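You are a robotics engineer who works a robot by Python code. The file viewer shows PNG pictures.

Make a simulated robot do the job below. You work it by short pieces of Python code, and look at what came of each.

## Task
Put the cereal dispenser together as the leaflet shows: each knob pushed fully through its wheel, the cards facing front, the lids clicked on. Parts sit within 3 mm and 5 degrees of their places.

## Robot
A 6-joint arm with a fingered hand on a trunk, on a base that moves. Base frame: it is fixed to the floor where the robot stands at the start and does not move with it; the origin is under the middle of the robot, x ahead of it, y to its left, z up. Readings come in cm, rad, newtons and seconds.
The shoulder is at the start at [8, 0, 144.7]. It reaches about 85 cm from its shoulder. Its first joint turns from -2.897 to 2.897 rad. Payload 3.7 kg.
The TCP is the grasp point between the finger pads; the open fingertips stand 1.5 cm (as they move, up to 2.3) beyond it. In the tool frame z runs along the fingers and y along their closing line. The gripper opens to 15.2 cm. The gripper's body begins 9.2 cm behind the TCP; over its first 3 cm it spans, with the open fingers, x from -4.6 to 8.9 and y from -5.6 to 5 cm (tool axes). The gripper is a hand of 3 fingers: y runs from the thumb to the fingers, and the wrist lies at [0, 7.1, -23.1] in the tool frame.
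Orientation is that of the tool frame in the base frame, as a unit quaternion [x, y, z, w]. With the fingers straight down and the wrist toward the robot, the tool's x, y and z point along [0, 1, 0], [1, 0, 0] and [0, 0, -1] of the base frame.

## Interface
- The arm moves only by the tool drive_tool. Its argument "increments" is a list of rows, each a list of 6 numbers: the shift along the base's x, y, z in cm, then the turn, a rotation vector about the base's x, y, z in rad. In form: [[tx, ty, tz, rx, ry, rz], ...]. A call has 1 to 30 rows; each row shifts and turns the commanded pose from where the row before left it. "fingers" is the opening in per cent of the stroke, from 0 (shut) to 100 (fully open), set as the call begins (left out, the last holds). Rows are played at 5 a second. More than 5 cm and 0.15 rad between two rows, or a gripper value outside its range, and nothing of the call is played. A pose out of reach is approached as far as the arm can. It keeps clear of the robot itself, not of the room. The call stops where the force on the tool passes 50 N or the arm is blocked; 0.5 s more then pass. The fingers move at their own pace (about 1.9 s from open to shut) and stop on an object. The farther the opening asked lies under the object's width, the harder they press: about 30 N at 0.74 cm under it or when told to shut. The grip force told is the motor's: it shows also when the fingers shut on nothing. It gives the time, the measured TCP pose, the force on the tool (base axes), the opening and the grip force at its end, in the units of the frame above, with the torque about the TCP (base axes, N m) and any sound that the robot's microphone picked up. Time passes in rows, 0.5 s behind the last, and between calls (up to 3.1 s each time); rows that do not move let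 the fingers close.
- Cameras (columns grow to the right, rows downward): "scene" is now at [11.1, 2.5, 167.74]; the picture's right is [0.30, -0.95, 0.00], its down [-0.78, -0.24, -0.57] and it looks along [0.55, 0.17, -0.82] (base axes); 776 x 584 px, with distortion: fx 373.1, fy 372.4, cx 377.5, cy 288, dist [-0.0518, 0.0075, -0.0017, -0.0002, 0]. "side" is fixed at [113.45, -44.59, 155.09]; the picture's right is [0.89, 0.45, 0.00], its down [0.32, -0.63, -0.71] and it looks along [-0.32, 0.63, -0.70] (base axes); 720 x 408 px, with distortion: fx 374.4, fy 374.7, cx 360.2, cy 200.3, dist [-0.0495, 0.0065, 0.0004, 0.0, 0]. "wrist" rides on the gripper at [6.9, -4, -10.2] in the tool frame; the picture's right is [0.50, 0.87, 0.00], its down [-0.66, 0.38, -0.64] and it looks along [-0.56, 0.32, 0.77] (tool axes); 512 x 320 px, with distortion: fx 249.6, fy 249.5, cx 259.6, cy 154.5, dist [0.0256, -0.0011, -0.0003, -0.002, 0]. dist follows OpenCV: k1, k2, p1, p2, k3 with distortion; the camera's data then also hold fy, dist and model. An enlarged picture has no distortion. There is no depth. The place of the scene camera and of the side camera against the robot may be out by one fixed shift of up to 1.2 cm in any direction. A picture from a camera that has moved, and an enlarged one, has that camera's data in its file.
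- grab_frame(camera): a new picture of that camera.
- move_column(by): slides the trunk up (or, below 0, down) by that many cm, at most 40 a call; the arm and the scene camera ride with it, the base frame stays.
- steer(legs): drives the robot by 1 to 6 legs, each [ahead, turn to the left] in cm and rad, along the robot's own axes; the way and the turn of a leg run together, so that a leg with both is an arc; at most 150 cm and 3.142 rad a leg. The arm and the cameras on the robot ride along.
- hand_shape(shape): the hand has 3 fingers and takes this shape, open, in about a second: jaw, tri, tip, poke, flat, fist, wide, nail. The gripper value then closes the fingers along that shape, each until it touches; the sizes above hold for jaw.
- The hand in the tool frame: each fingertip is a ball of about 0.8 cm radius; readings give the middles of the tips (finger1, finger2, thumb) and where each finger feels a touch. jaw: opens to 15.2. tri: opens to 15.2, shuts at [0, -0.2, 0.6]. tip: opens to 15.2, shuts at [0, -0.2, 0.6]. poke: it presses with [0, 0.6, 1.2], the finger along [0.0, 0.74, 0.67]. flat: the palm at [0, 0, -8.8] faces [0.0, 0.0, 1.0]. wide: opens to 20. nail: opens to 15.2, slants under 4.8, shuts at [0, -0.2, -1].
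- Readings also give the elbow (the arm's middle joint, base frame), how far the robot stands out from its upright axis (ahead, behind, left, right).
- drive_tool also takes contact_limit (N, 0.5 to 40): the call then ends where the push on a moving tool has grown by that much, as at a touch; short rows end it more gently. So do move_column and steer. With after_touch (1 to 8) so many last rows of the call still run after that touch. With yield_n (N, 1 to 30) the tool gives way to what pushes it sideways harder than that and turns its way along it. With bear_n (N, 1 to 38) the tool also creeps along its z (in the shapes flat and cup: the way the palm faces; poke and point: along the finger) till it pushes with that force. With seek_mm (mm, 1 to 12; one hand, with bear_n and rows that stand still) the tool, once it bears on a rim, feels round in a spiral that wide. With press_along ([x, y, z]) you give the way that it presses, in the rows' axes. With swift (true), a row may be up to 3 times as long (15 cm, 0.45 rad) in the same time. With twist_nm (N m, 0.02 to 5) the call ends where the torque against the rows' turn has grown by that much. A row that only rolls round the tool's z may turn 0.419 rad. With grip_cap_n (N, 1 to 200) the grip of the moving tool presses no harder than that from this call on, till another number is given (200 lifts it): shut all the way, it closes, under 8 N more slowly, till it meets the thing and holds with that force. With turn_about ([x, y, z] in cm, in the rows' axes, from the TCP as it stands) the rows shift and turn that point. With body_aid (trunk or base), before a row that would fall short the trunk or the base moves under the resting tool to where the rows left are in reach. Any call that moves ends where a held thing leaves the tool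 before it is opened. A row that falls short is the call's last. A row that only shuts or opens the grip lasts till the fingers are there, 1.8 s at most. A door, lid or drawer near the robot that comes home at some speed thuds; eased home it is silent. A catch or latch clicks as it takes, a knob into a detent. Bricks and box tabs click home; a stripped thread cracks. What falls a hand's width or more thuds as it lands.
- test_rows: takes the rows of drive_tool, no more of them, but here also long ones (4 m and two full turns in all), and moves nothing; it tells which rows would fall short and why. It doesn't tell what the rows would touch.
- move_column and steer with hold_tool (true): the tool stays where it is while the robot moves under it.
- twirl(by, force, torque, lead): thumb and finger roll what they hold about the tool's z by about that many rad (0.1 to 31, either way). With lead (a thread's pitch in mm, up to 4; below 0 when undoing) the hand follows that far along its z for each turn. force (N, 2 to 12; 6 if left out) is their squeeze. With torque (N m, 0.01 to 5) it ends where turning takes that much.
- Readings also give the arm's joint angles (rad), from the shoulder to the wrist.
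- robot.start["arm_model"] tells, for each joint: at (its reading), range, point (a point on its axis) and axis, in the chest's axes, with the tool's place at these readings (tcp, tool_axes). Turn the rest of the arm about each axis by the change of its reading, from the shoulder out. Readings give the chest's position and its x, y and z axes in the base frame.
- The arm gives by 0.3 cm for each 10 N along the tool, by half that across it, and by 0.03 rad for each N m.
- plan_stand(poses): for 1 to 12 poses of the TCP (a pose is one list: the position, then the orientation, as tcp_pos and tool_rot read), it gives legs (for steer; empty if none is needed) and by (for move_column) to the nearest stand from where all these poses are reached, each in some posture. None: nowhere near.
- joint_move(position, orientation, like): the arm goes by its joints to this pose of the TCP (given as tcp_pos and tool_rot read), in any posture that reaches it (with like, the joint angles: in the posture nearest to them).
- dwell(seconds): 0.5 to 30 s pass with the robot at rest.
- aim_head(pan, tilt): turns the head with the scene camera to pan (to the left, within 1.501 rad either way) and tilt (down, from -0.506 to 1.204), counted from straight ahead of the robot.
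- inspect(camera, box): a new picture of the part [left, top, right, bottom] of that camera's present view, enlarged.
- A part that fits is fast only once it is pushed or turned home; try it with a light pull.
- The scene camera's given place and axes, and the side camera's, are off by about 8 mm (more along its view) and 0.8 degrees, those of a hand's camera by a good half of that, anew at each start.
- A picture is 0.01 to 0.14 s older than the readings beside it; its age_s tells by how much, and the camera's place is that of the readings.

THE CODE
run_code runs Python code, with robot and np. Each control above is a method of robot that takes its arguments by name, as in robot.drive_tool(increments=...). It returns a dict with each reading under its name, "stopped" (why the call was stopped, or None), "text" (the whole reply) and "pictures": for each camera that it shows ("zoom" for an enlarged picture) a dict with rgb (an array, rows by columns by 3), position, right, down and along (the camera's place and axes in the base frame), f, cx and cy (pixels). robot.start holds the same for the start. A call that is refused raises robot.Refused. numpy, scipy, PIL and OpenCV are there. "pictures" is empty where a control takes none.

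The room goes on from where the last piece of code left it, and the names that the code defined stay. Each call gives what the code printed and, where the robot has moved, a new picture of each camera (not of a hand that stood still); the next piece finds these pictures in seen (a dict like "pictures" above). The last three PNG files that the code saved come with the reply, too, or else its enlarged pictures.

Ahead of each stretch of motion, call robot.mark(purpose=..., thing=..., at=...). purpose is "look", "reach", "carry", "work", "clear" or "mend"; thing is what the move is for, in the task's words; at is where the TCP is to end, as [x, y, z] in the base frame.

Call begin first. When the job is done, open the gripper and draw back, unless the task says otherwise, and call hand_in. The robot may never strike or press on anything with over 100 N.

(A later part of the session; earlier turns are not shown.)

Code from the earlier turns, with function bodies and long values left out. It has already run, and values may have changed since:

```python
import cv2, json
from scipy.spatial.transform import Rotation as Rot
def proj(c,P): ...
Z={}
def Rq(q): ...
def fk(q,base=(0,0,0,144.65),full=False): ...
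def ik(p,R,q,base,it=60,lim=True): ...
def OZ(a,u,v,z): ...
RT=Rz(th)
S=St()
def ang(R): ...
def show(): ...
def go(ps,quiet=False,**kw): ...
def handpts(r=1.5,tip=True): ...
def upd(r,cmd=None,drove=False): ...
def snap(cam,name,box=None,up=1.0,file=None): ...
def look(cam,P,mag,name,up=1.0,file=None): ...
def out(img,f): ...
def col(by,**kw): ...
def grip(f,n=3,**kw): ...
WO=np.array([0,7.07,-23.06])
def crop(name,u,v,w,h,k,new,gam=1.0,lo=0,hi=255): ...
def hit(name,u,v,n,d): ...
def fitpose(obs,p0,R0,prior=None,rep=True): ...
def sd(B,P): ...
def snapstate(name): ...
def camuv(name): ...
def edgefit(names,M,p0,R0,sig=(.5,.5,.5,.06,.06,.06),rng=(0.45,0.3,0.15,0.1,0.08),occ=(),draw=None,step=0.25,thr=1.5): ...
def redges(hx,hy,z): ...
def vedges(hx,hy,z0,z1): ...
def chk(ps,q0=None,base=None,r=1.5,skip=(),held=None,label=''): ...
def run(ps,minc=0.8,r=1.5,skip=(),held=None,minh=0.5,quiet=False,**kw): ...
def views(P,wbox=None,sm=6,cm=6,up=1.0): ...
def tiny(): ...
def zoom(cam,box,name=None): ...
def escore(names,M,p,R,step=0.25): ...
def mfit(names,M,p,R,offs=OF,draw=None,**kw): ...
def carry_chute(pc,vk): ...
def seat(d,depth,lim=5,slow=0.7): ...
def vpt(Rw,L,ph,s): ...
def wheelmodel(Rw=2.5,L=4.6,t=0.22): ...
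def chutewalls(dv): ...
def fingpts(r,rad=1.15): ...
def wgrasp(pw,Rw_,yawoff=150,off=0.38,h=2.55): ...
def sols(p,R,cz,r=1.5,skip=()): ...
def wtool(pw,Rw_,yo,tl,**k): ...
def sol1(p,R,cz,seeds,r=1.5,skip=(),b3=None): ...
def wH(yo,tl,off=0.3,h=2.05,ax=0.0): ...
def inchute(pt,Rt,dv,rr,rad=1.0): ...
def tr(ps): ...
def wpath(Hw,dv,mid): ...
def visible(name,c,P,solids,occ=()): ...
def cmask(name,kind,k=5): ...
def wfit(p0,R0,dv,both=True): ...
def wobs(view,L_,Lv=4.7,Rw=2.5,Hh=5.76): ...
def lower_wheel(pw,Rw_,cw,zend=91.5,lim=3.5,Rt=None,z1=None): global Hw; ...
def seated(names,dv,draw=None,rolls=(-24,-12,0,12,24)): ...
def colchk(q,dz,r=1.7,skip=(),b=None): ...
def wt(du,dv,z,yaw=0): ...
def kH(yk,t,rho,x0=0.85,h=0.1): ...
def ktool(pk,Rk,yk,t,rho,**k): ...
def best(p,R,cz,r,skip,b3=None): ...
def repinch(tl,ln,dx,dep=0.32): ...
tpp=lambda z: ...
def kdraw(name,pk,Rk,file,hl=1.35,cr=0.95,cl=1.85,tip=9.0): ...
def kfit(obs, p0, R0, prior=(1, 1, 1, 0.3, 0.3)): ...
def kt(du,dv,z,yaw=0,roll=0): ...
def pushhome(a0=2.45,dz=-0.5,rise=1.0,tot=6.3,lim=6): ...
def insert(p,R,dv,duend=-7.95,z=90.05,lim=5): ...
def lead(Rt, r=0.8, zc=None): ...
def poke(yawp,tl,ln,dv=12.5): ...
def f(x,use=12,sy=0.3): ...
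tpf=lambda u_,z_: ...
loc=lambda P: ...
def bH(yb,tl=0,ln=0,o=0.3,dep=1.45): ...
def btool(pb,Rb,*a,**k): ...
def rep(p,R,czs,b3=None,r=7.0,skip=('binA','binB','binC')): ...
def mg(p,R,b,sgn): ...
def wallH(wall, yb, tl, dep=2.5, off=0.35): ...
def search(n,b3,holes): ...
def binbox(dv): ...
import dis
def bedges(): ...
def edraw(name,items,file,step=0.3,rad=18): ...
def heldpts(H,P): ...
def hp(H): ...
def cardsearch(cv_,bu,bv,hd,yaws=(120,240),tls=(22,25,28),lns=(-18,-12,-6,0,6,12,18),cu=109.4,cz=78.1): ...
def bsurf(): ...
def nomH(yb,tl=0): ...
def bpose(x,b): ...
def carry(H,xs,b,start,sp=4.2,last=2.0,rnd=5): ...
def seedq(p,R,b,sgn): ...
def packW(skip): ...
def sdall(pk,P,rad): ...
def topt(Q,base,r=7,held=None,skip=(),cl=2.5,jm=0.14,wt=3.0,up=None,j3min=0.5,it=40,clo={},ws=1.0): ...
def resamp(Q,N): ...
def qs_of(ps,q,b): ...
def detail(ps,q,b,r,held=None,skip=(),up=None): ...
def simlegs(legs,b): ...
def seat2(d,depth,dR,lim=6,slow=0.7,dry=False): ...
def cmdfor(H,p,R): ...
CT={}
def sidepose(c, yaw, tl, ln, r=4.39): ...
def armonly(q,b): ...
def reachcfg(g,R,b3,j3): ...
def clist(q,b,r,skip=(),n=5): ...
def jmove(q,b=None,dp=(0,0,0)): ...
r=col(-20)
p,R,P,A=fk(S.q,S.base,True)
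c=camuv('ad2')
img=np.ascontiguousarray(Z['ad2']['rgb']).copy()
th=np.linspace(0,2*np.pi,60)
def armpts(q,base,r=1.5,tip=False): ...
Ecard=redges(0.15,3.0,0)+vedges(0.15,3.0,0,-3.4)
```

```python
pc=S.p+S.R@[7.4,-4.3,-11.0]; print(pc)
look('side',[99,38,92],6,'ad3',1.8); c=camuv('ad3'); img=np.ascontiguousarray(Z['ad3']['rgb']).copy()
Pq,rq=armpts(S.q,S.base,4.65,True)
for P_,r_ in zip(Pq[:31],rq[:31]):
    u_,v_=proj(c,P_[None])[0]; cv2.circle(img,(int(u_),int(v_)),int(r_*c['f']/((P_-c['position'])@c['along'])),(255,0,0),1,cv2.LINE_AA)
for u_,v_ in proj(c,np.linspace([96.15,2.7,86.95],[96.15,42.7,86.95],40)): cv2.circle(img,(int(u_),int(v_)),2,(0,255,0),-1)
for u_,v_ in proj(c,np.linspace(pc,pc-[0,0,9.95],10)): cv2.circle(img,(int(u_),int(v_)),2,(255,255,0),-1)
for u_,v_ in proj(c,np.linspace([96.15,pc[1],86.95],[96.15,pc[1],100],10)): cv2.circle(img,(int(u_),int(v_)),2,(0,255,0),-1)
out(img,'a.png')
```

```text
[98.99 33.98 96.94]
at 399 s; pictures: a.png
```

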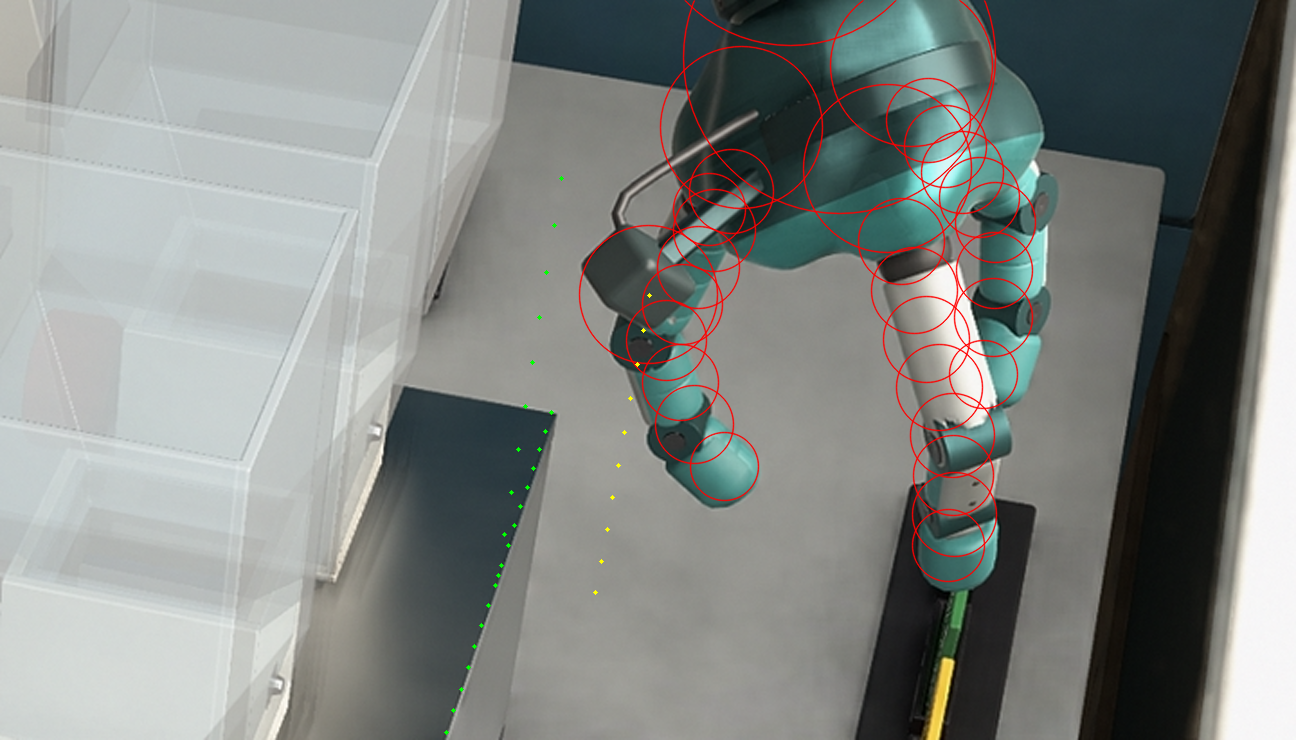

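```python
r=col(-8.0,contact_limit=6); print(r['joint angles'],r['elbow'])
def tips():
    return S.p+np.array(S.r['fingertips'])@S.R.T
print(tips(),clist(S.q,S.base,4.65))
snap('wrist','w1',[130,30,400,260],up=2.0); edraw('w1',[(Ecard,CT[k],np.eye(3),(255,0,0)) for k in 'ygp'],'a.png',step=0.5,rad=14)
look('side',[106,42,80],6,'cd',1.8,'b.png'); look('side',[72,44,103],6,'ad2',1.5,'c.png');
```

```text
Traceback (most recent call last):
  File "code37", line 6, in basefix
    p,R=fk(S.q,(0,0,hd,0)); b=S.p-p; ch=RT.T@np.array(r['chest position']); o=RT.T@np.r_[r['robot x, y, heading'][:2],0]
        ~~^^^^^^^^^^^^^^^^
  File "code14", line 13, in fk
    R=Rz(base[2]); t=np.array([base[0],base[1],base[3]],float); P=[];A=[]
  File "code14", line 9, in Rz
    def Rz(t): return rv([0,0,1],t)
                      ~~^^^^^^^^^^^
  File "code14", line 8, in rv
    K=np.array([[0,-a[2],a[1]],[a[2],0,-a[0]],[-a[1],a[0],0]]); return np.eye(3)+np.sin(t)*K+(1-np.cos(t))*K@K
                                                                                 ~~~~~~~~~^~
ValueError: operands could not be broadcast together with shapes (60,) (3,3)
at 404 s; pictures: scene, wrist, side
```

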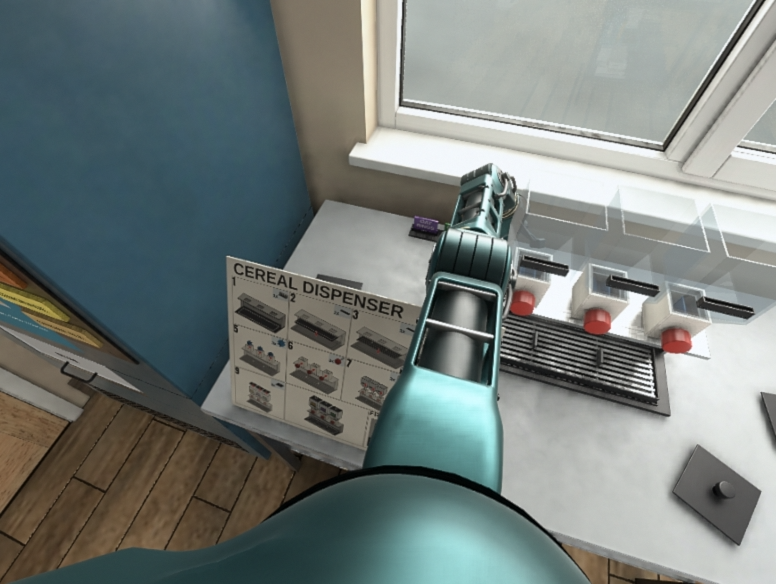

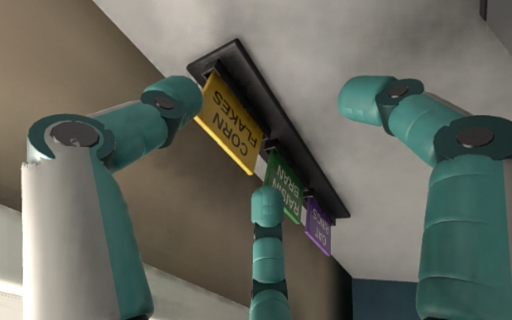

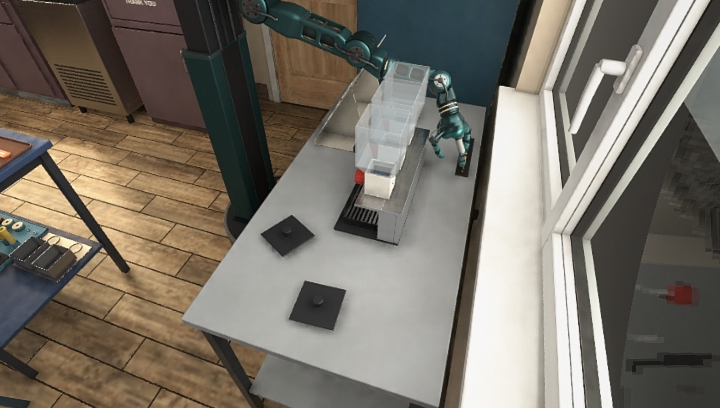

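```python
th=float(np.arctan2(RT[1,0],RT[0,0])); print(np.degrees(th))
import types,builtins
used=set()
def names(co):
    s={i.argval for i in dis.get_instructions(co) if i.opname=='LOAD_GLOBAL'}
    for c_ in co.co_consts:
        if hasattr(c_,'co_code'): s|=names(c_)
    return s
for n_,f_ in list(globals().items()):
    if isinstance(f_,types.FunctionType) and f_.__globals__ is globals():
        u_={x for x in names(f_.__code__) if x in globals() and not callable(globals()[x]) and not isinstance(globals()[x],types.ModuleType) and len(x)<=2 and x not in('S','W','Z','RT','RS','QR')}
        if u_: print(n_,u_,end='; ')
cp,cR=np.array([105.97,42.19,79.98]),S.cR.copy(); print(S.r['text'])
```

```text
9.200000000000001
zoom {'MP', 'MR'}; uv {'V', 'U'}; fk {'JP', 'Q0', 'JA'}; corr {'PN', 'SH'}; BA {'PN', 'SH', 'LM'}; handpts {'FD'}; upd {'BH'}; basefix {'th'}; _upd {'th', 'JI'}; need {'WO'}; st {'SO'}; traylines {'H'}; grl {'GR'}; grlines {'a', 'h', 'b'}; f {'cs', 'Hk'}; loc {'cB', 'RB'}; carry_chute {'Hc', 'MC'}; fingpts {'FD'}; _vis0 {'FD'}; wfit {'MC', 'MW'}; lower_wheel {'Hw'}; seated {'MW'}; wt {'Hw', 'RF'}; repinch {'pw'}; tpp {'H_', 'Rl', 'pw'}; kt {'Hk'}; pushhome {'ax'}; insert {'ax', 'RK'}; tpf {'f1', 'Rp'}; mg {'WO'}; search {'GR', 'BN'}; bedges {'h'}; t: 404.1
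tcp_pos: [97.89, 58.56, 79.92]
tool_rot: [-0.327, 0.935, 0.017, 0.141]
wrist_force: [-0.1, 1.0, -0.5]
moment: [0.01, -0.01, 0.01]
width: 7.72
grasp_force: 0.0
shape: jaw
fingertips: [[3.99, 2.31, 0.63], [-4.0, 2.37, 0.59], [0.02, -4.7, 0.61]]
joint angles: [-0.005, 1.15, 0.0, 0.279, -0.686, -0.923, -1.686]
elbow: [62.64, 56.96, 108.95]
trunk travel left (down, up): [-55.6, 28.4]
robot x, y, heading: [22.73, 49.92, 0.17]
stands out: [79.6, 26.8, 30.4, 30.4]
chest position: [22.72, 49.99, 119.62]
chest axes: [[0.9861, 0.166, 0.0], [-0.166, 0.9861, 0.0], [0.0, 0.0, 1.0]]
head pan, tilt: [0.302, 0.963]
at 404 s; pictures: none, as the robot has not moved
```

```python
upd(S.r,(cp,cR)); show()
def tips():
    return S.p+np.array(S.r['fingertips'])@S.R.T
print(tips(),clist(S.q,S.base,4.65))
snap('wrist','w1',[130,30,400,260],up=2.0); edraw('w1',[(Ecard,CT[k],np.eye(3),(255,0,0)) for k in 'ygp'],'a.png',step=0.5,rad=14)
look('side',[106,42,80],6,'cd',1.8,'b.png'); look('side',[72,44,103],6,'ad2',1.5,'c.png');
```

```text
stop: None | p [106.01  42.12  79.95] ang [120.    15.62   4.88] F [ 0.06  1.   -0.5 ] M [ 0.01 -0.01  0.01] w 7.72 g 0.0 
   q [-0.01  1.15  0.28 -0.69 -0.92 -1.69] base [ 30.42  45.69   0.01 119.57] cmd [105.97  42.19  79.98]
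   fingertips: [[3.99, 2.31, 0.63], [-4.0, 2.37, 0.59], [0.02, -4.7, 0.61]]
[[101.74  42.29  78.11]
 [108.37  46.16  80.34]
 [108.43  38.05  79.64]] [('shelf', 1.4), ('back', 1.9), ('BL', 2.0), ('table', 3.2), ('pky', 3.2)]
at 404 s; pictures: a.png, b.png, c.png
```

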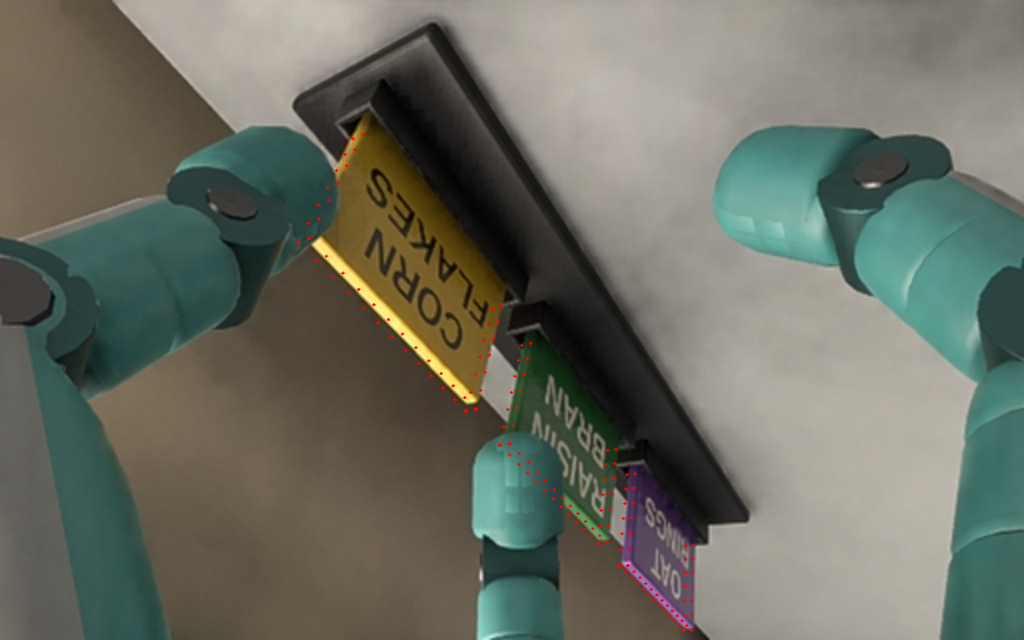

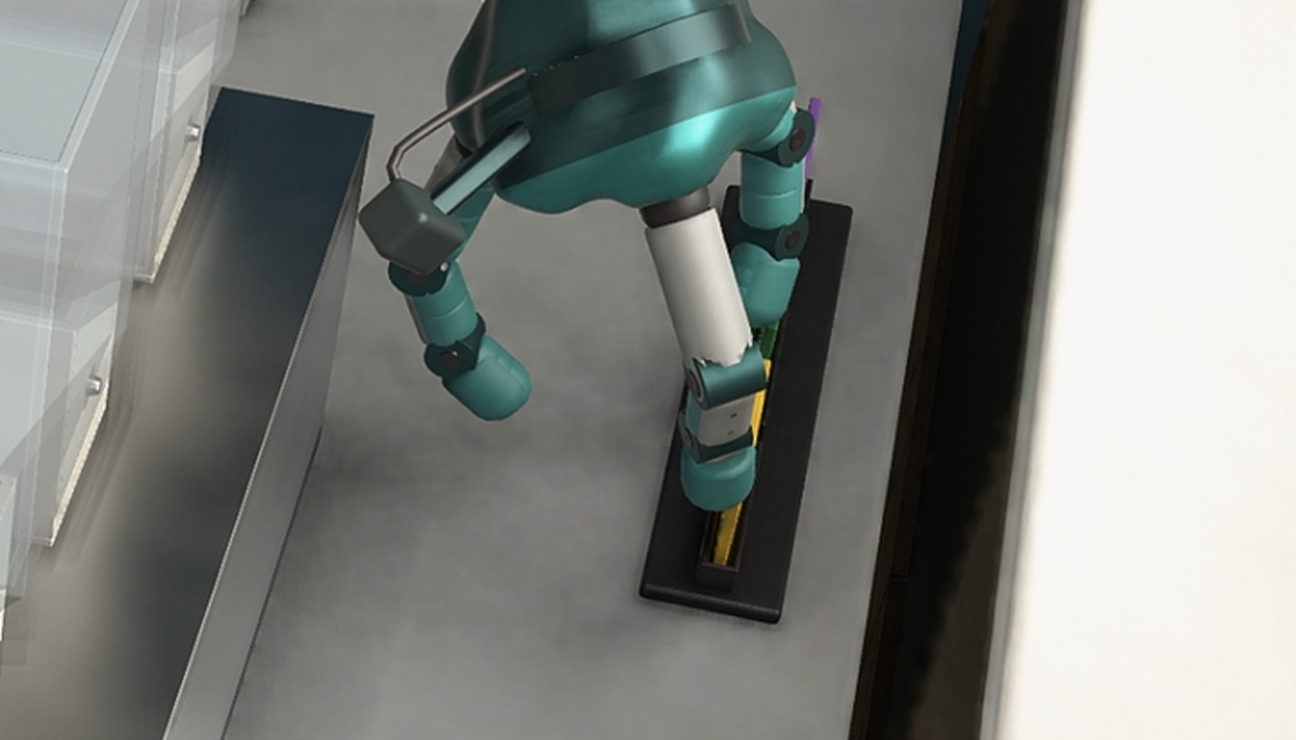

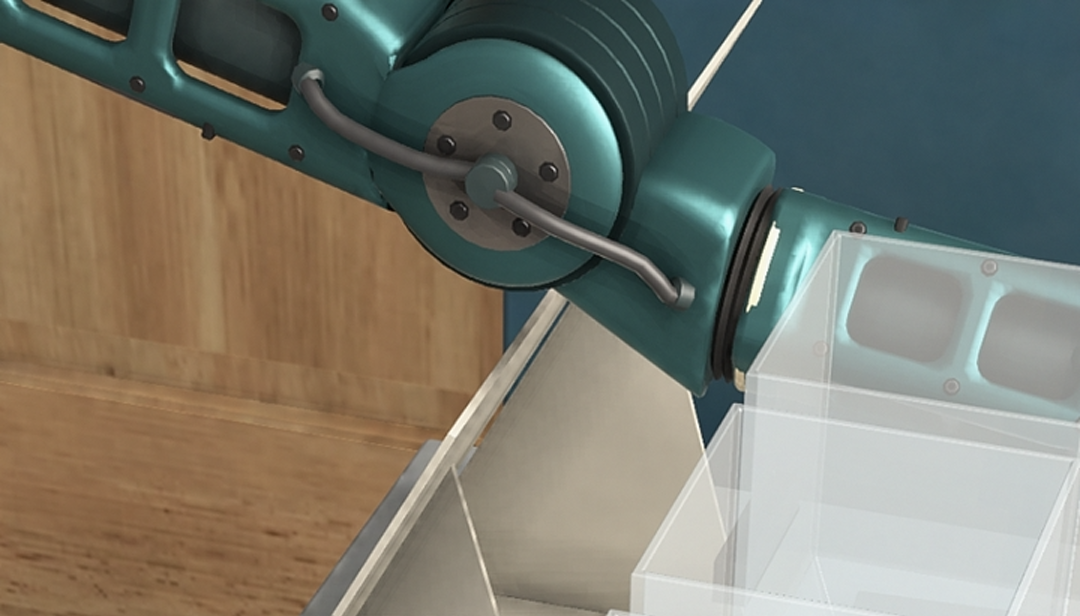

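```python
print(OZ('w1',478,399,79.02),OZ('w1',468,405,79.02),hit('w1',504,291,[0,1,0],45.14),hit('w1',368,113,[1,0,0],109.25),hit('w1',504,291,[1,0,0],109.25),hit('w1',336,165,[1,0,0],109.25),hit('w1',514,392,[1,0,0],109.3))
from scipy.optimize import brentq
def shoulder(b): return np.array([b[0]+8*np.cos(b[2]),b[1]+8*np.sin(b[2]),b[3]])
def wdist(p,R,b): return np.linalg.norm(p+R@WO-shoulder(b))
def swing(c,yaw,ln,r,b,d,lo=8,hi=34):
    f=lambda tl: wdist(*sidepose(c,yaw,tl,ln,r),b)-d
    tl=brentq(f,lo,hi); return sidepose(c,yaw,tl,ln,r)+(tl,)
dz=78.26-tips()[1:,2].mean(); bb=S.base[:3]+(S.base[3]+dz,); d0=wdist(S.p,S.R,S.base); print(dz,d0)
g,R,tl=swing([109.37,42.14,78.26],120,5,4.35,bb,d0); print(g,tl); q_,ok=ik(g,R,S.q,bb); print(q_,ok,clist(q_,bb,4.65),clist(S.q,bb,4.65))
```

```text
[109.06  44.85  79.02] [109.45  45.    79.02] [109.34  45.14  75.11] [109.25  39.02  75.12] [109.25  45.04  75.22] [109.25  38.93  77.12] [109.3   46.5   77.62]
-1.7317239796028474 60.69009580501505
[107.12  42.15  78.11] 19.301791747285826
[-0.01  1.13  0.29 -0.73 -0.87 -1.62] True [('table', 1.0), ('shelf', 1.4), ('back', 1.4), ('leaf', 1.5), ('pky', 1.5)] [('shelf', 0.9), ('back', 1.0), ('table', 1.4), ('pky', 1.6), ('BL', 2.0)]
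at 404 s; pictures: none, as the robot has not moved
```

```python
r=col(-1.8,contact_limit=5); print(r['joint angles'],r['elbow'])
print(tips(),clist(S.q,S.base,4.65))
cy=np.array([109.38,42.03,78.92])
snap('wrist','w1',[130,30,400,260],up=2.0); edraw('w1',[(Ecard,cy+[0.03*k,7.7*k,0],np.eye(3),(255,0,0)) for k in range(3)],'a.png',step=0.5,rad=14)
look('side',[106,42,80],6,'cd',1.8,'b.png'); look('side',[72,44,103],6,'ad2',1.5,'c.png');
```

```text
stop: None | p [105.99  42.22  78.12] ang [120.05  15.52   4.88] F [-0.22  0.54  0.5 ] M [-0.02 -0.02  0.02] w 7.72 g 0.1 
   q [-0.01  1.14  0.3  -0.68 -0.94 -1.7 ] base [ 30.42  45.69   0.01 117.63] cmd [105.97  42.19  78.18]
   fingertips: [[3.99, 2.31, 0.63], [-4.0, 2.37, 0.59], [0.02, -4.7, 0.61]]
[-0.007, 1.143, 0.0, 0.3, -0.679, -0.935, -1.698] [62.45, 57.03, 106.63]
[[101.72  42.38  76.29]
 [108.34  46.26  78.51]
 [108.41  38.15  77.82]] [('shelf', 0.9), ('back', 1.0), ('table', 1.3), ('pky', 1.4), ('leaf', 1.6)]
at 406 s; pictures: scene, wrist, side, a.png, b.png, c.png
```

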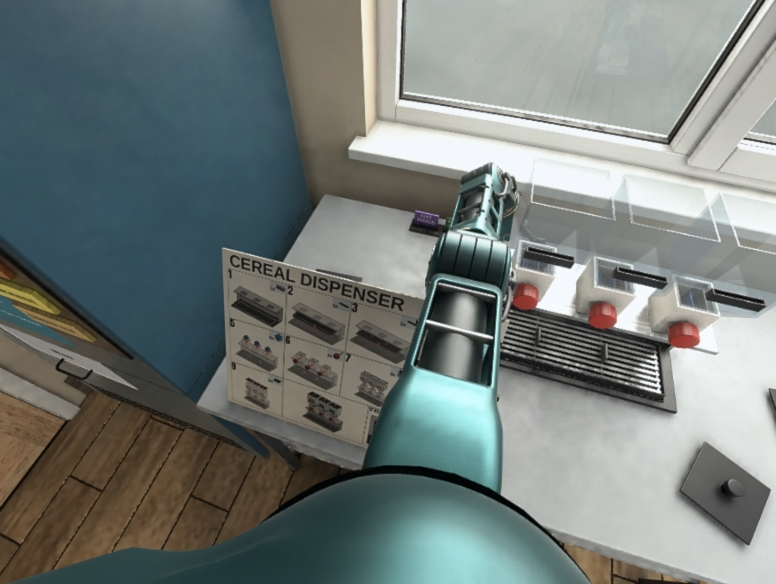

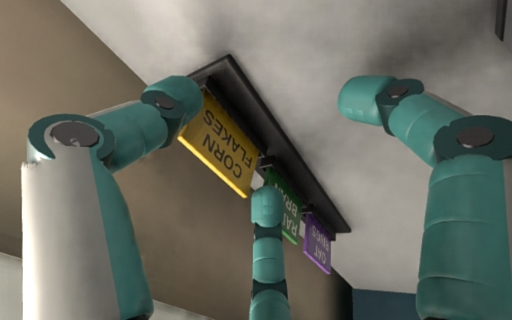

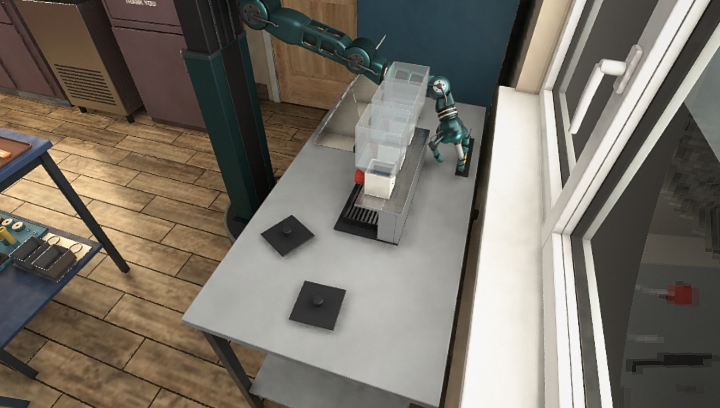

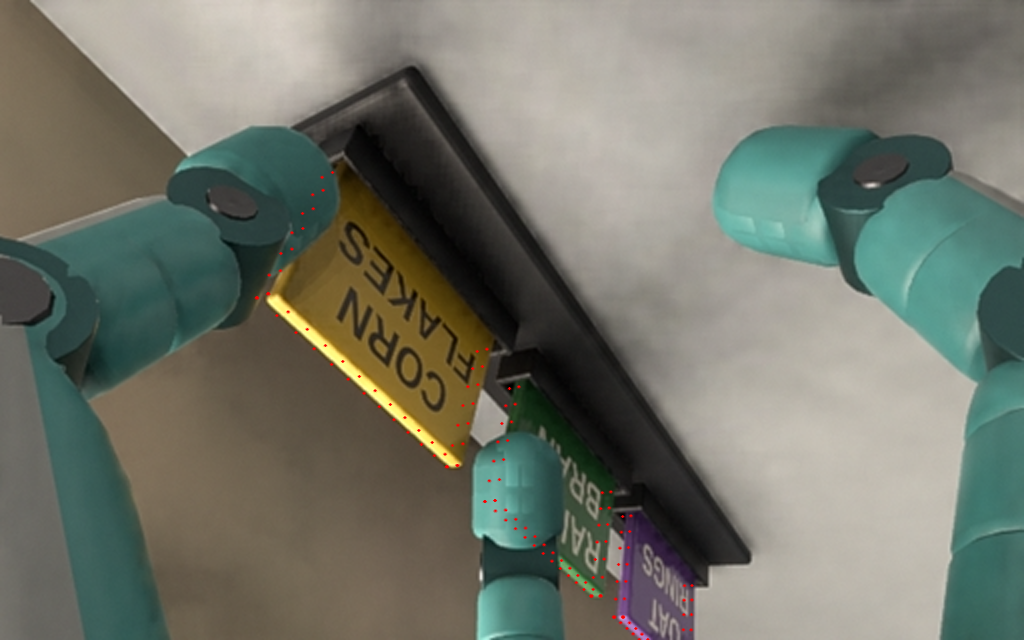

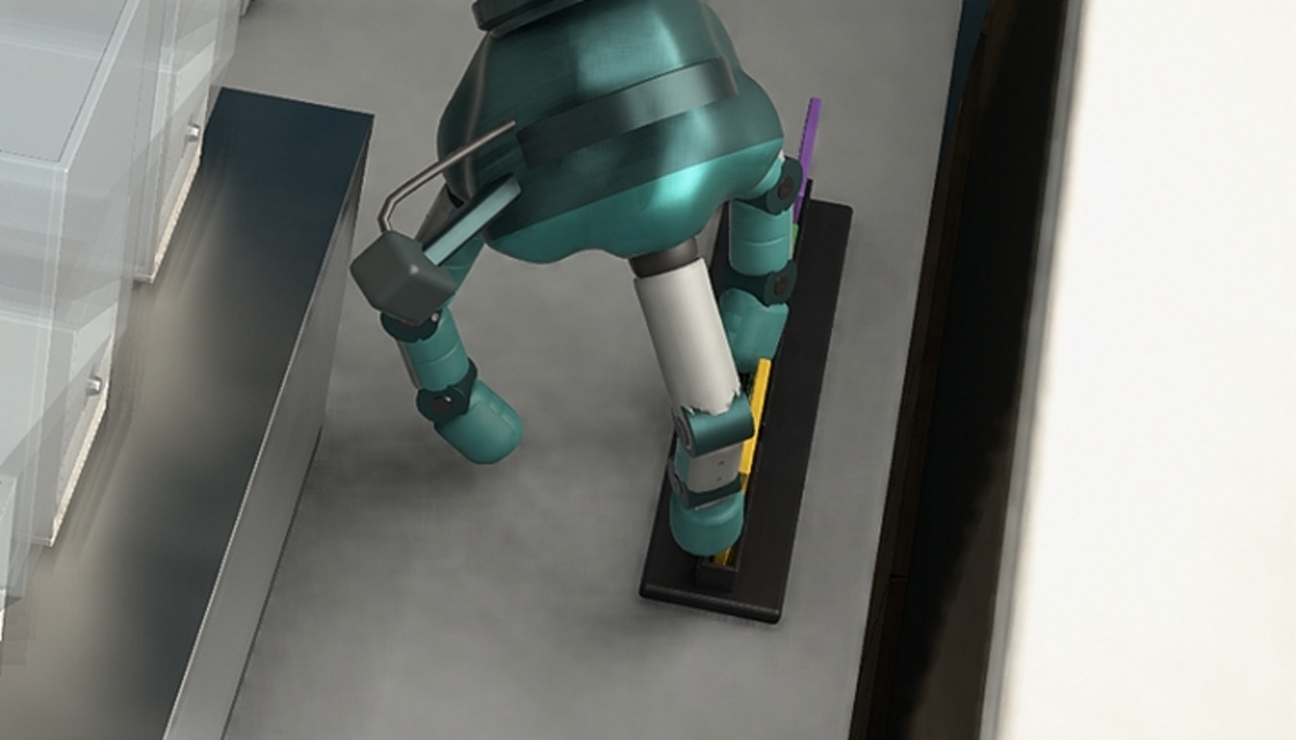

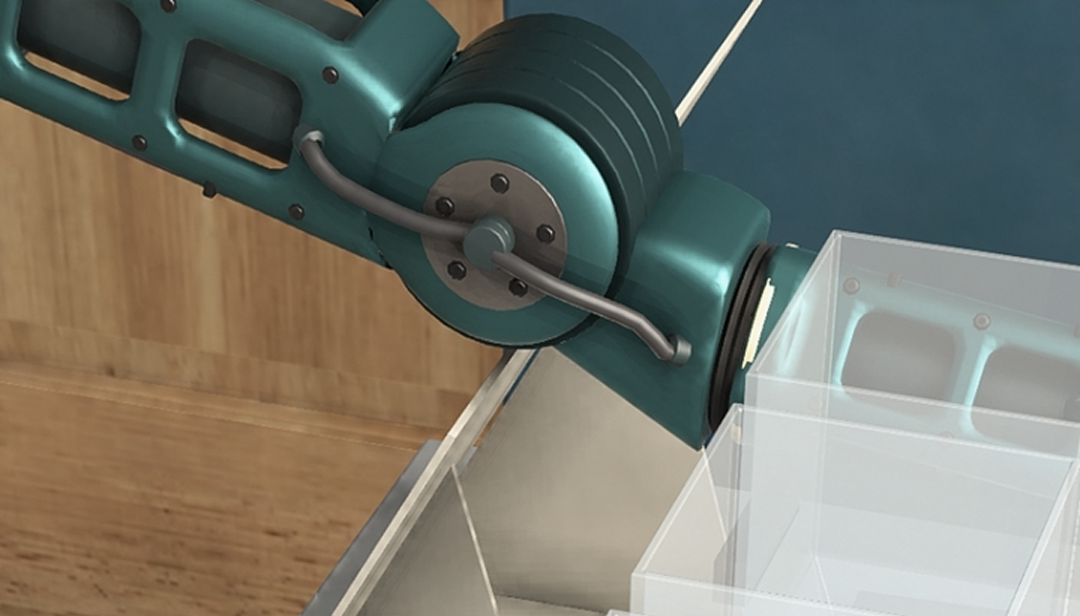

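```python
def Rm(): return RT.T@Rq(S.r['tool_rot'])
def tocur(p,R=None):
    dR=S.R@Rm().T; p2=S.p+dR@(np.array(p,float)-S.pm)
    return p2 if R is None else (p2,dR@R)
print(S.pm-S.p)
obs=[('w1',268,301,(0.15,-3,0)),('w1',276,292,(-0.15,-3,0)),('w1',452,469,(0.15,3,0)),('w1',463,462,(-0.15,3,0))]
for w_ in(3.0,2.95):
    p_,R_=fitpose([(a_,b_,c_,(m[0],np.sign(m[1])*w_,m[2])) for a_,b_,c_,m in obs],cy,np.eye(3),prior=[1,1,1,.001,.001,.001]); print(w_,tocur(p_))
for z_ in(78.9,79.0): print([np.round(tocur(OZ('w1',u_,v_,z_)),2) for u_,v_ in((272,296),(458,466))])
print(tips())
c=camuv('cd'); img=np.ascontiguousarray(Z['cd']['rgb']).copy()
for P_ in tips():
    u_,v_=proj(c,P_[None])[0]; cv2.circle(img,(int(u_),int(v_)),int(1.05*c['f']/((P_-c['position'])@c['along'])),(255,0,0),1,cv2.LINE_AA)
Z['tmp']=dict(Z['cd']); Z['tmp']['rgb']=img; crop('tmp',730,450,300,340,3,'tmp2'); edraw('tmp2',[(Ecard,CT['y'],np.eye(3),(255,0,255))],'a.png',step=0.6);
```

```text
[-0.05 -0.02 -0.03]
fit [109.35  42.19  78.82] rpy [ 0. -0.  0.] res [2.9 3.1 3.2 2.4]
3.0 [109.4   42.21  78.86]
fit [109.2   42.06  78.94] rpy [ 0. -0.  0.] res [2.9 3.2 3.2 2.3]
2.95 [109.25  42.08  78.98]
[array([109.28,  39.14,  78.94]), array([109.31,  45.13,  78.94])]
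[array([109.16,  39.08,  79.04]), array([109.18,  44.98,  79.04])]
[[101.72  42.38  76.29]
 [108.34  46.26  78.51]
 [108.41  38.15  77.82]]
at 406 s; pictures: a.png
```

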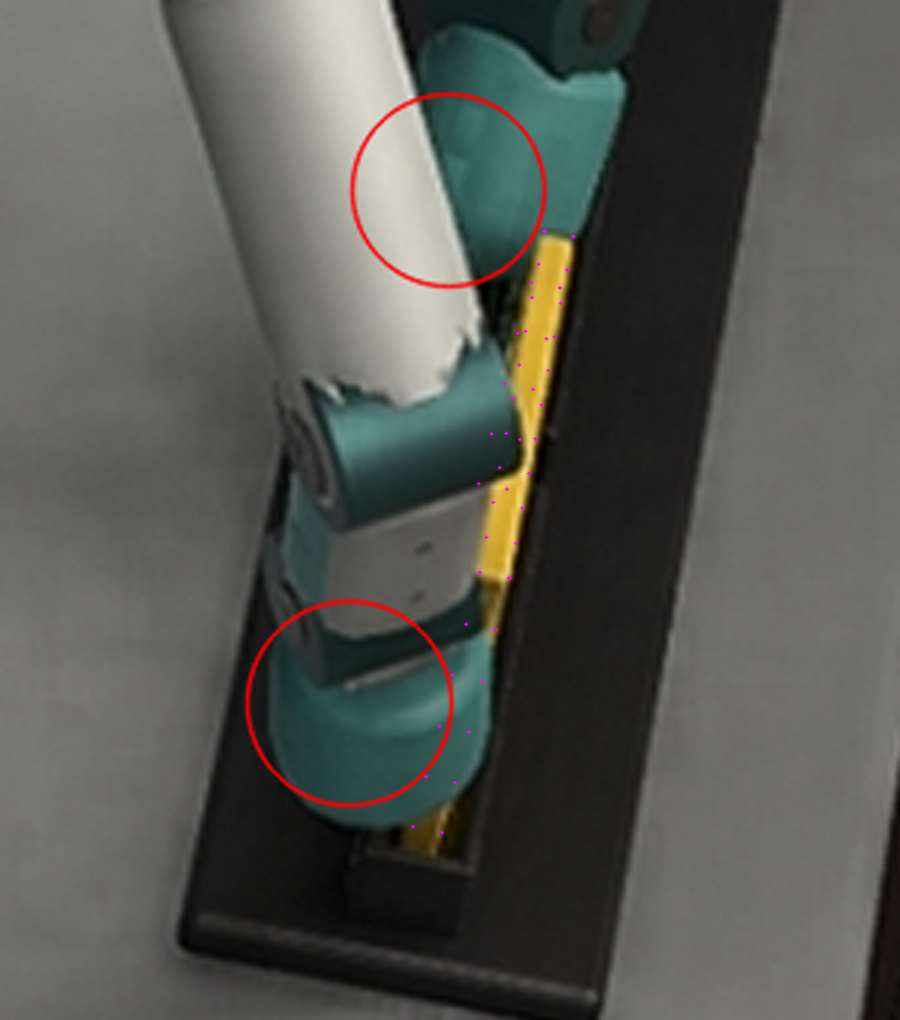

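```python
def tipdraw(name,file,P=None,rad=(1.05,),items=()):
    c=camuv(name); img=edraw(name,list(items),None,step=0.6)
    for P_ in (tips() if P is None else P):
        for r_ in rad:
            d=P_-c['position']; L=np.linalg.norm(d); d/=L; e1=np.cross(d,[0,0,1.]); e1/=np.linalg.norm(e1); e2=np.cross(d,e1); t=np.linspace(0,2*np.pi,48)
            rr=r_*np.sqrt(1-(r_/L)**2); C_=P_-d*r_*r_/L
            px=proj(c,C_+rr*(np.cos(t)[:,None]*e1+np.sin(t)[:,None]*e2))
            cv2.polylines(img,[np.round(px*16).astype(np.int32)],True,(255,0,0),1,cv2.LINE_AA,4)
        u_,v_=proj(c,P_[None])[0]; cv2.circle(img,(int(u_),int(v_)),3,(255,0,0),-1)
    out(img,file)
tm=S.pm+np.array(S.r['fingertips'])@Rm().T
tipdraw('w1','a.png',tm,(0.8,1.05))
crop('cd',600,430,500,330,2.5,'tmp2'); tipdraw('tmp2','b.png',None,(0.8,1.05))
```

```text
at 406 s; pictures: a.png, b.png
```

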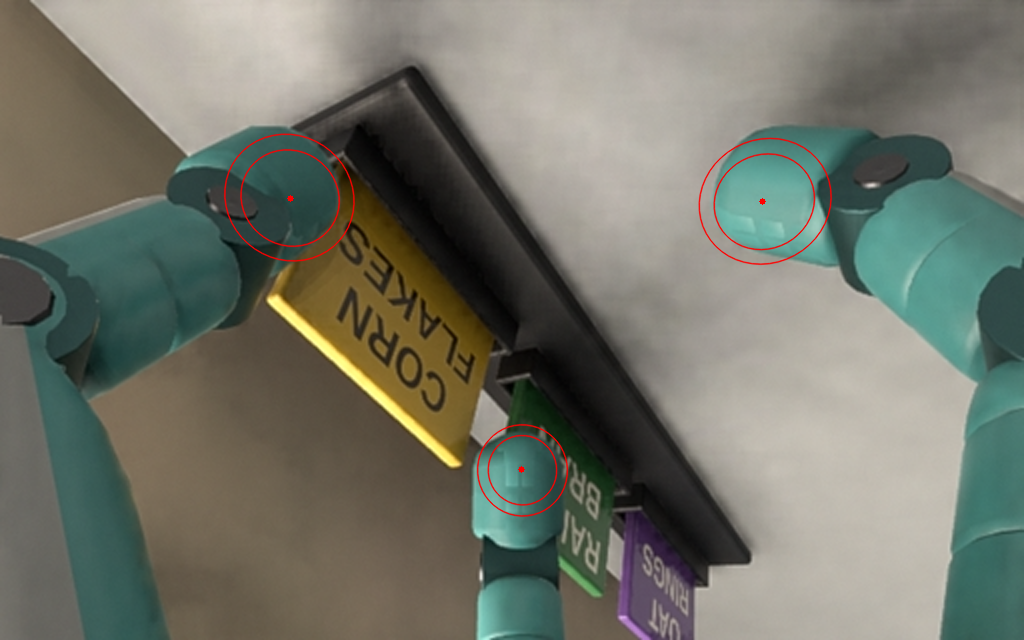

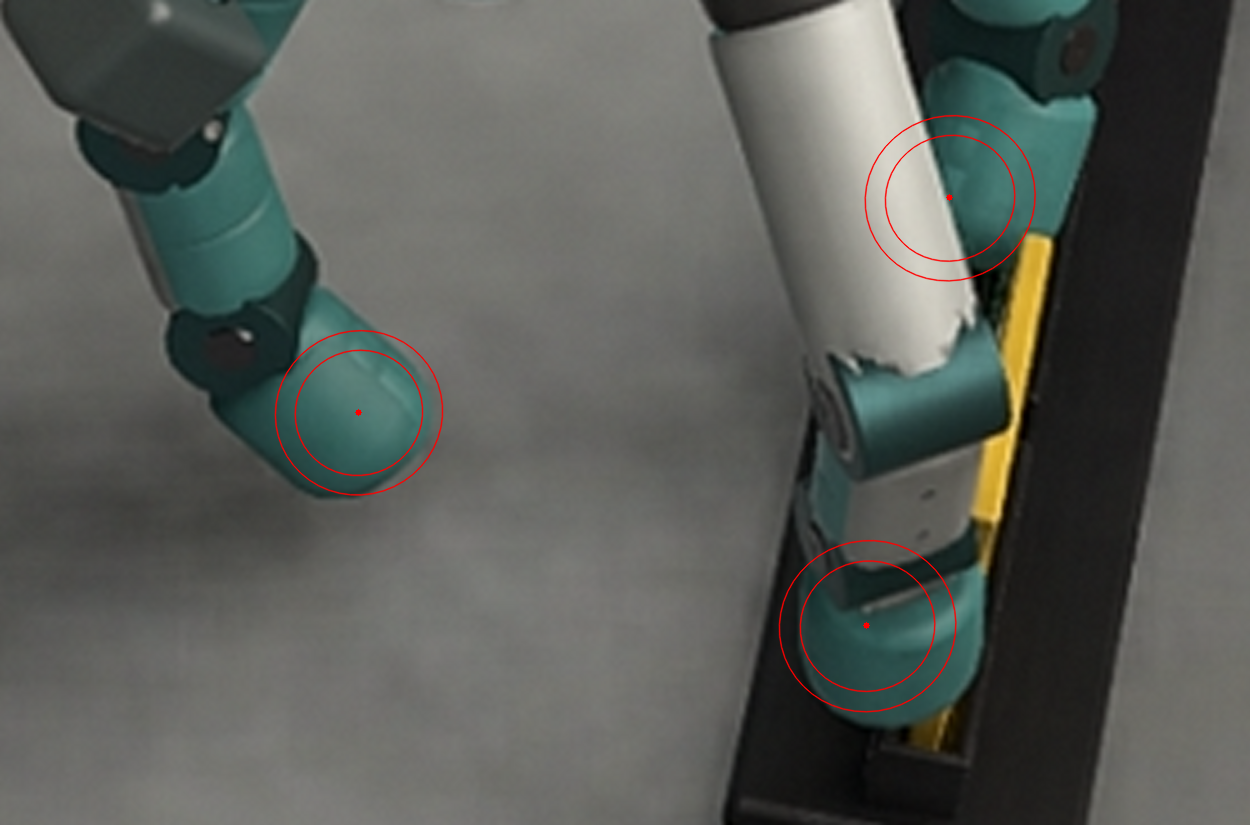

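```python
def swingby(d,r=4.65,n=6):
    # shift the middle of the two gripping tips by d, changing the tilt so that the arm's stretch stays
    m=np.array(S.r['fingertips'])[PAIR].mean(0); d0=wdist(S.cp,S.cR,S.base); ps=[]
    for s in np.arange(1,n+1)/n:
        c_=S.cp+S.cR@m+s*np.array(d,float); e=S.cR@(np.array(S.r['fingertips'])[PAIR[0]]-np.array(S.r['fingertips'])[PAIR[1]]); e*=np.sign(e[1])/np.linalg.norm(e)
        pose=lambda a:(lambda R:(c_-R@m,R))(Rot.from_rotvec(-a*e).as_matrix()@S.cR)
        a=brentq(lambda a:wdist(*pose(a),S.base)-d0,-0.25,0.25); ps.append(pose(a))
    return ps
PAIR=[1,2]
ps=swingby([1.05,-0.07,0.03]); q_=chk(ps,r=4.65); print(ang(ps[-1][1]),clist(q_,S.base,4.65),tr(ps))
```

```text
rows 6 bad [] margin 0.30 jump 0.03 clear (0.7, 'leaf', 5)  q [-0.01  1.12  0.34 -0.7  -0.9  -1.65]
[120.    19.02   5.03] [('leaf', 0.7), ('table', 1.0), ('shelf', 1.4), ('back', 1.4), ('pky', 1.5)] every row is in reach
at 406 s; pictures: scene, wrist, side
```

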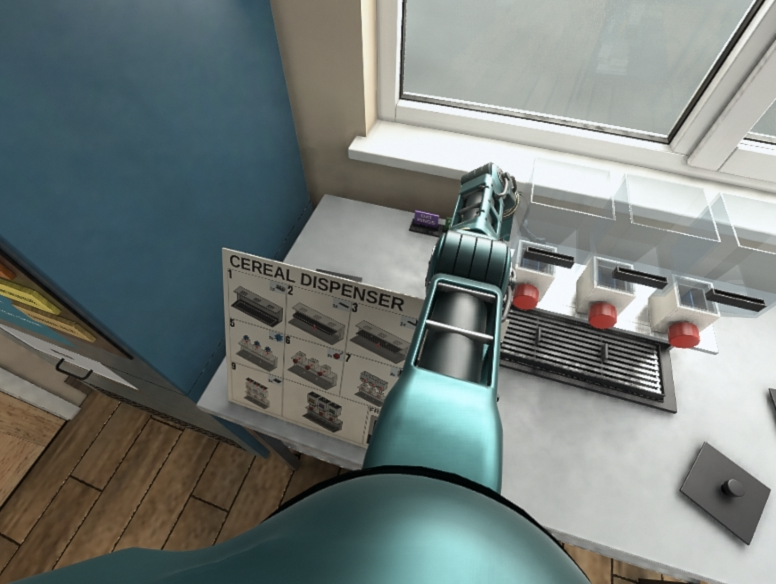

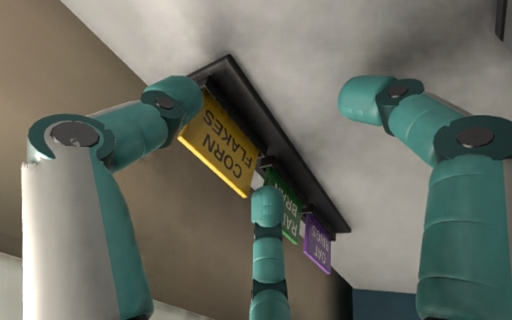

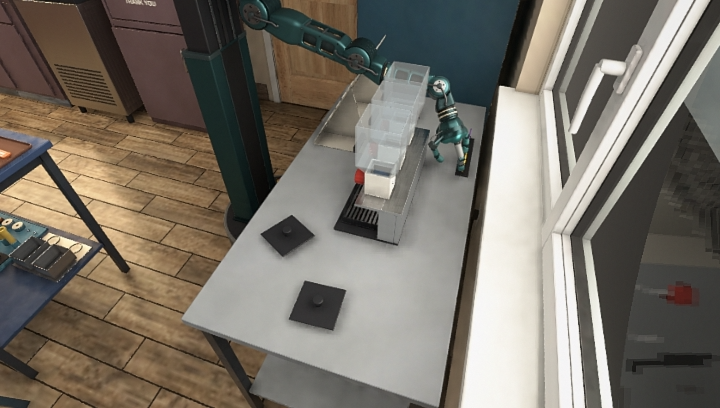

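```python
e_=(S.cp+S.cR@WO-shoulder(S.base)); e_/=np.linalg.norm(e_)
ps=[(p+e_*0.015*(i+1)/len(ps),R) for i,(p,R) in enumerate(ps)]
r=go(ps,contact_limit=4); print(r['joint angles'],r['elbow']); print(tips(),clist(S.q,S.base,4.65))
snap('wrist','w1',[130,30,400,260],up=2.0); tm=S.pm+np.array(S.r['fingertips'])@Rm().T; tipdraw('w1','a.png',tm,(0.8,))
look('side',[106,42,80],6,'cd',1.8); crop('cd',740,400,300,400,2.5,'tmp2'); tipdraw('tmp2','b.png',None,(0.8,))
```

```text
stop: None | p [107.14  42.16  78.12] ang [119.96  19.06   5.13] F [ 0.75  0.28 -1.1 ] M [-0.02  0.   -0.04] w 7.72 g 0.2 
   q [-0.01  1.15  0.26 -0.73 -0.87 -1.62] base [ 30.42  45.69   0.01 117.66] cmd [107.04  42.13  78.06]
   fingertips: [[3.99, 2.31, 0.63], [-4.0, 2.37, 0.59], [0.02, -4.7, 0.61]] | joints allow a turn about the tool's z of: [0.0, -0.873]
[-0.005, 1.147, 0.0, 0.264, -0.726, -0.866, -1.616] [62.79, 57.06, 106.92]
[[102.98  42.36  76.03]
 [109.48  46.18  78.67]
 [109.54  38.08  77.94]] [('table', 1.0), ('shelf', 1.5), ('back', 1.5), ('pky', 1.5), ('leaf', 1.8)]
at 407 s; pictures: scene, wrist, side, a.png, b.png
```

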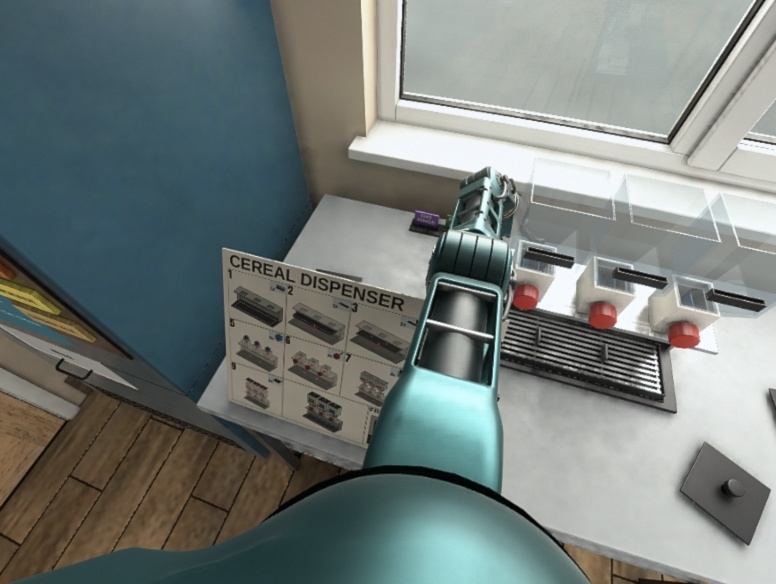

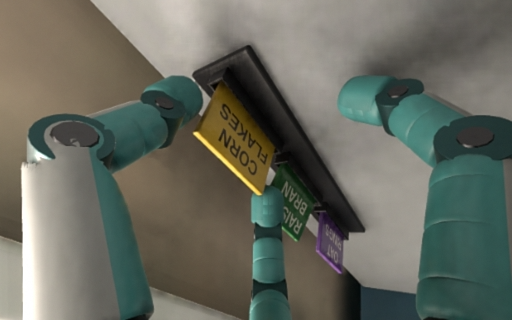

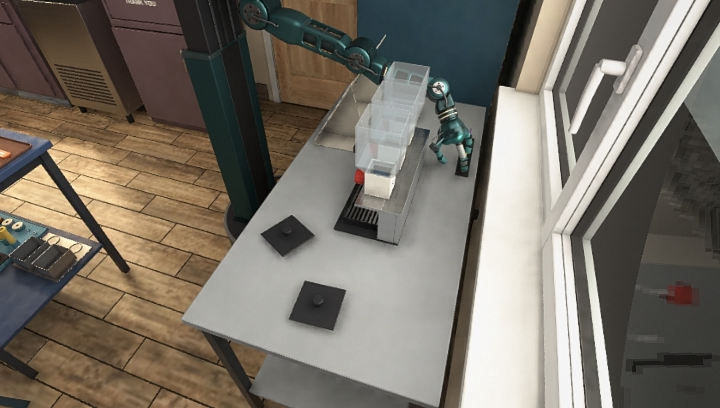

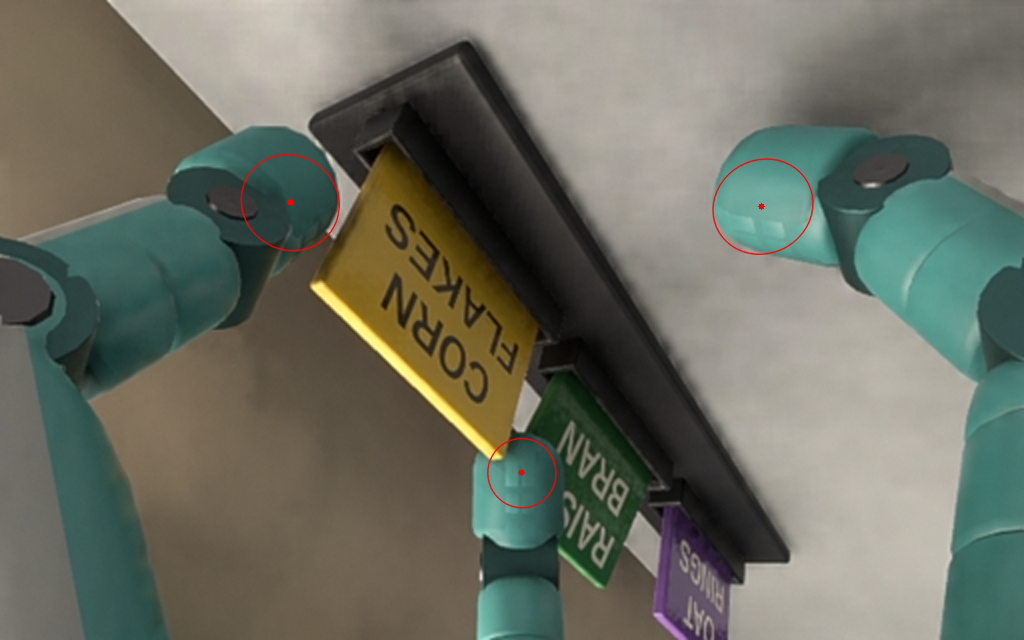

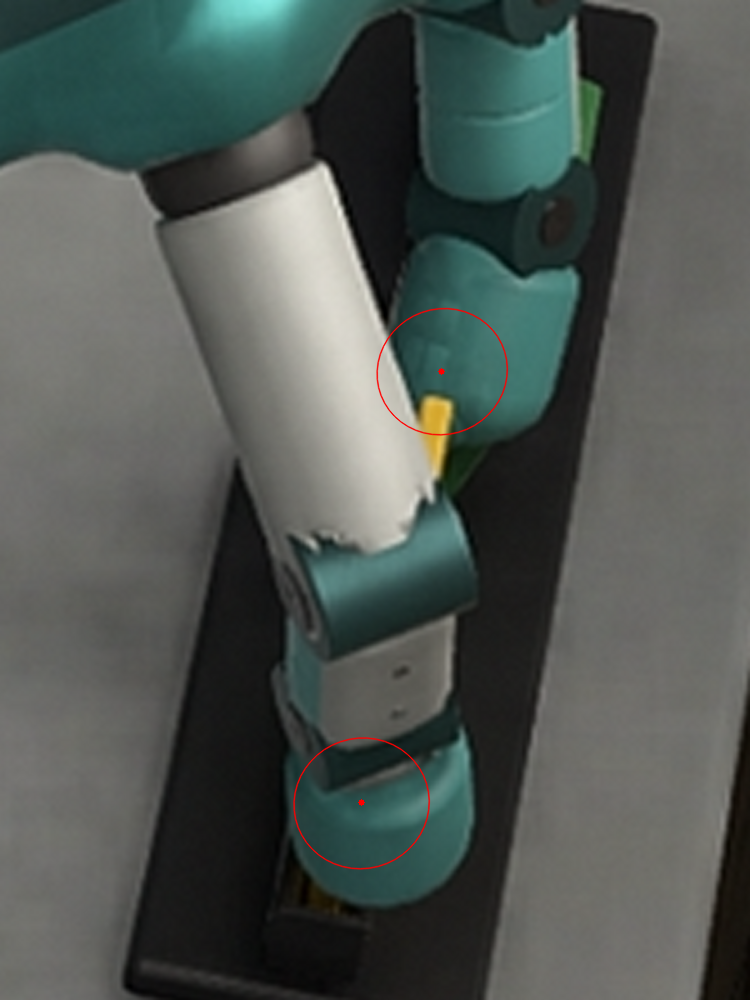

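```python
r=grip(40,5,grip_cap_n=6); print(r['joint angles'],r['elbow']); print(tips())
snap('wrist','w1',[130,30,400,260],up=2.0); tm=S.pm+np.array(S.r['fingertips'])@Rm().T; tipdraw('w1','a.png',tm,(0.8,))
look('side',[106,42,80],6,'cd',1.8); crop('cd',740,400,300,400,2.5,'tmp2'); tipdraw('tmp2','b.png',None,(0.8,))
```

```text
stop: None | p [107.13  42.16  78.12] ang [119.96  19.06   5.13] F [-0.18 -1.09 -0.4 ] M [ 0.01 -0.02  0.03] w 6.3 g 6.7 
   q [-0.01  1.15  0.26 -0.73 -0.87 -1.62] base [ 30.42  45.69   0.01 117.66] cmd [107.04  42.13  78.06]
   mean force: [0.06, 0.25, -0.11] | fingertips: [[2.61, 1.5, 0.45], [-3.57, 2.07, 0.51], [0.02, -4.14, 0.61]] | touch: [-, [-3.32, 1.61, 0.62], [-0.32, -3.57, 0.73]] | joints allow a turn about the tool's z of: [0.0, -0.873]
[-0.005, 1.147, 0.0, 0.264, -0.726, -0.866, -1.616] [62.8, 56.71, 106.6]
[[104.43  42.28  76.71]
 [109.24  45.7   78.63]
 [109.27  38.57  77.89]]
at 409 s; pictures: scene, wrist, side, a.png, b.png
```

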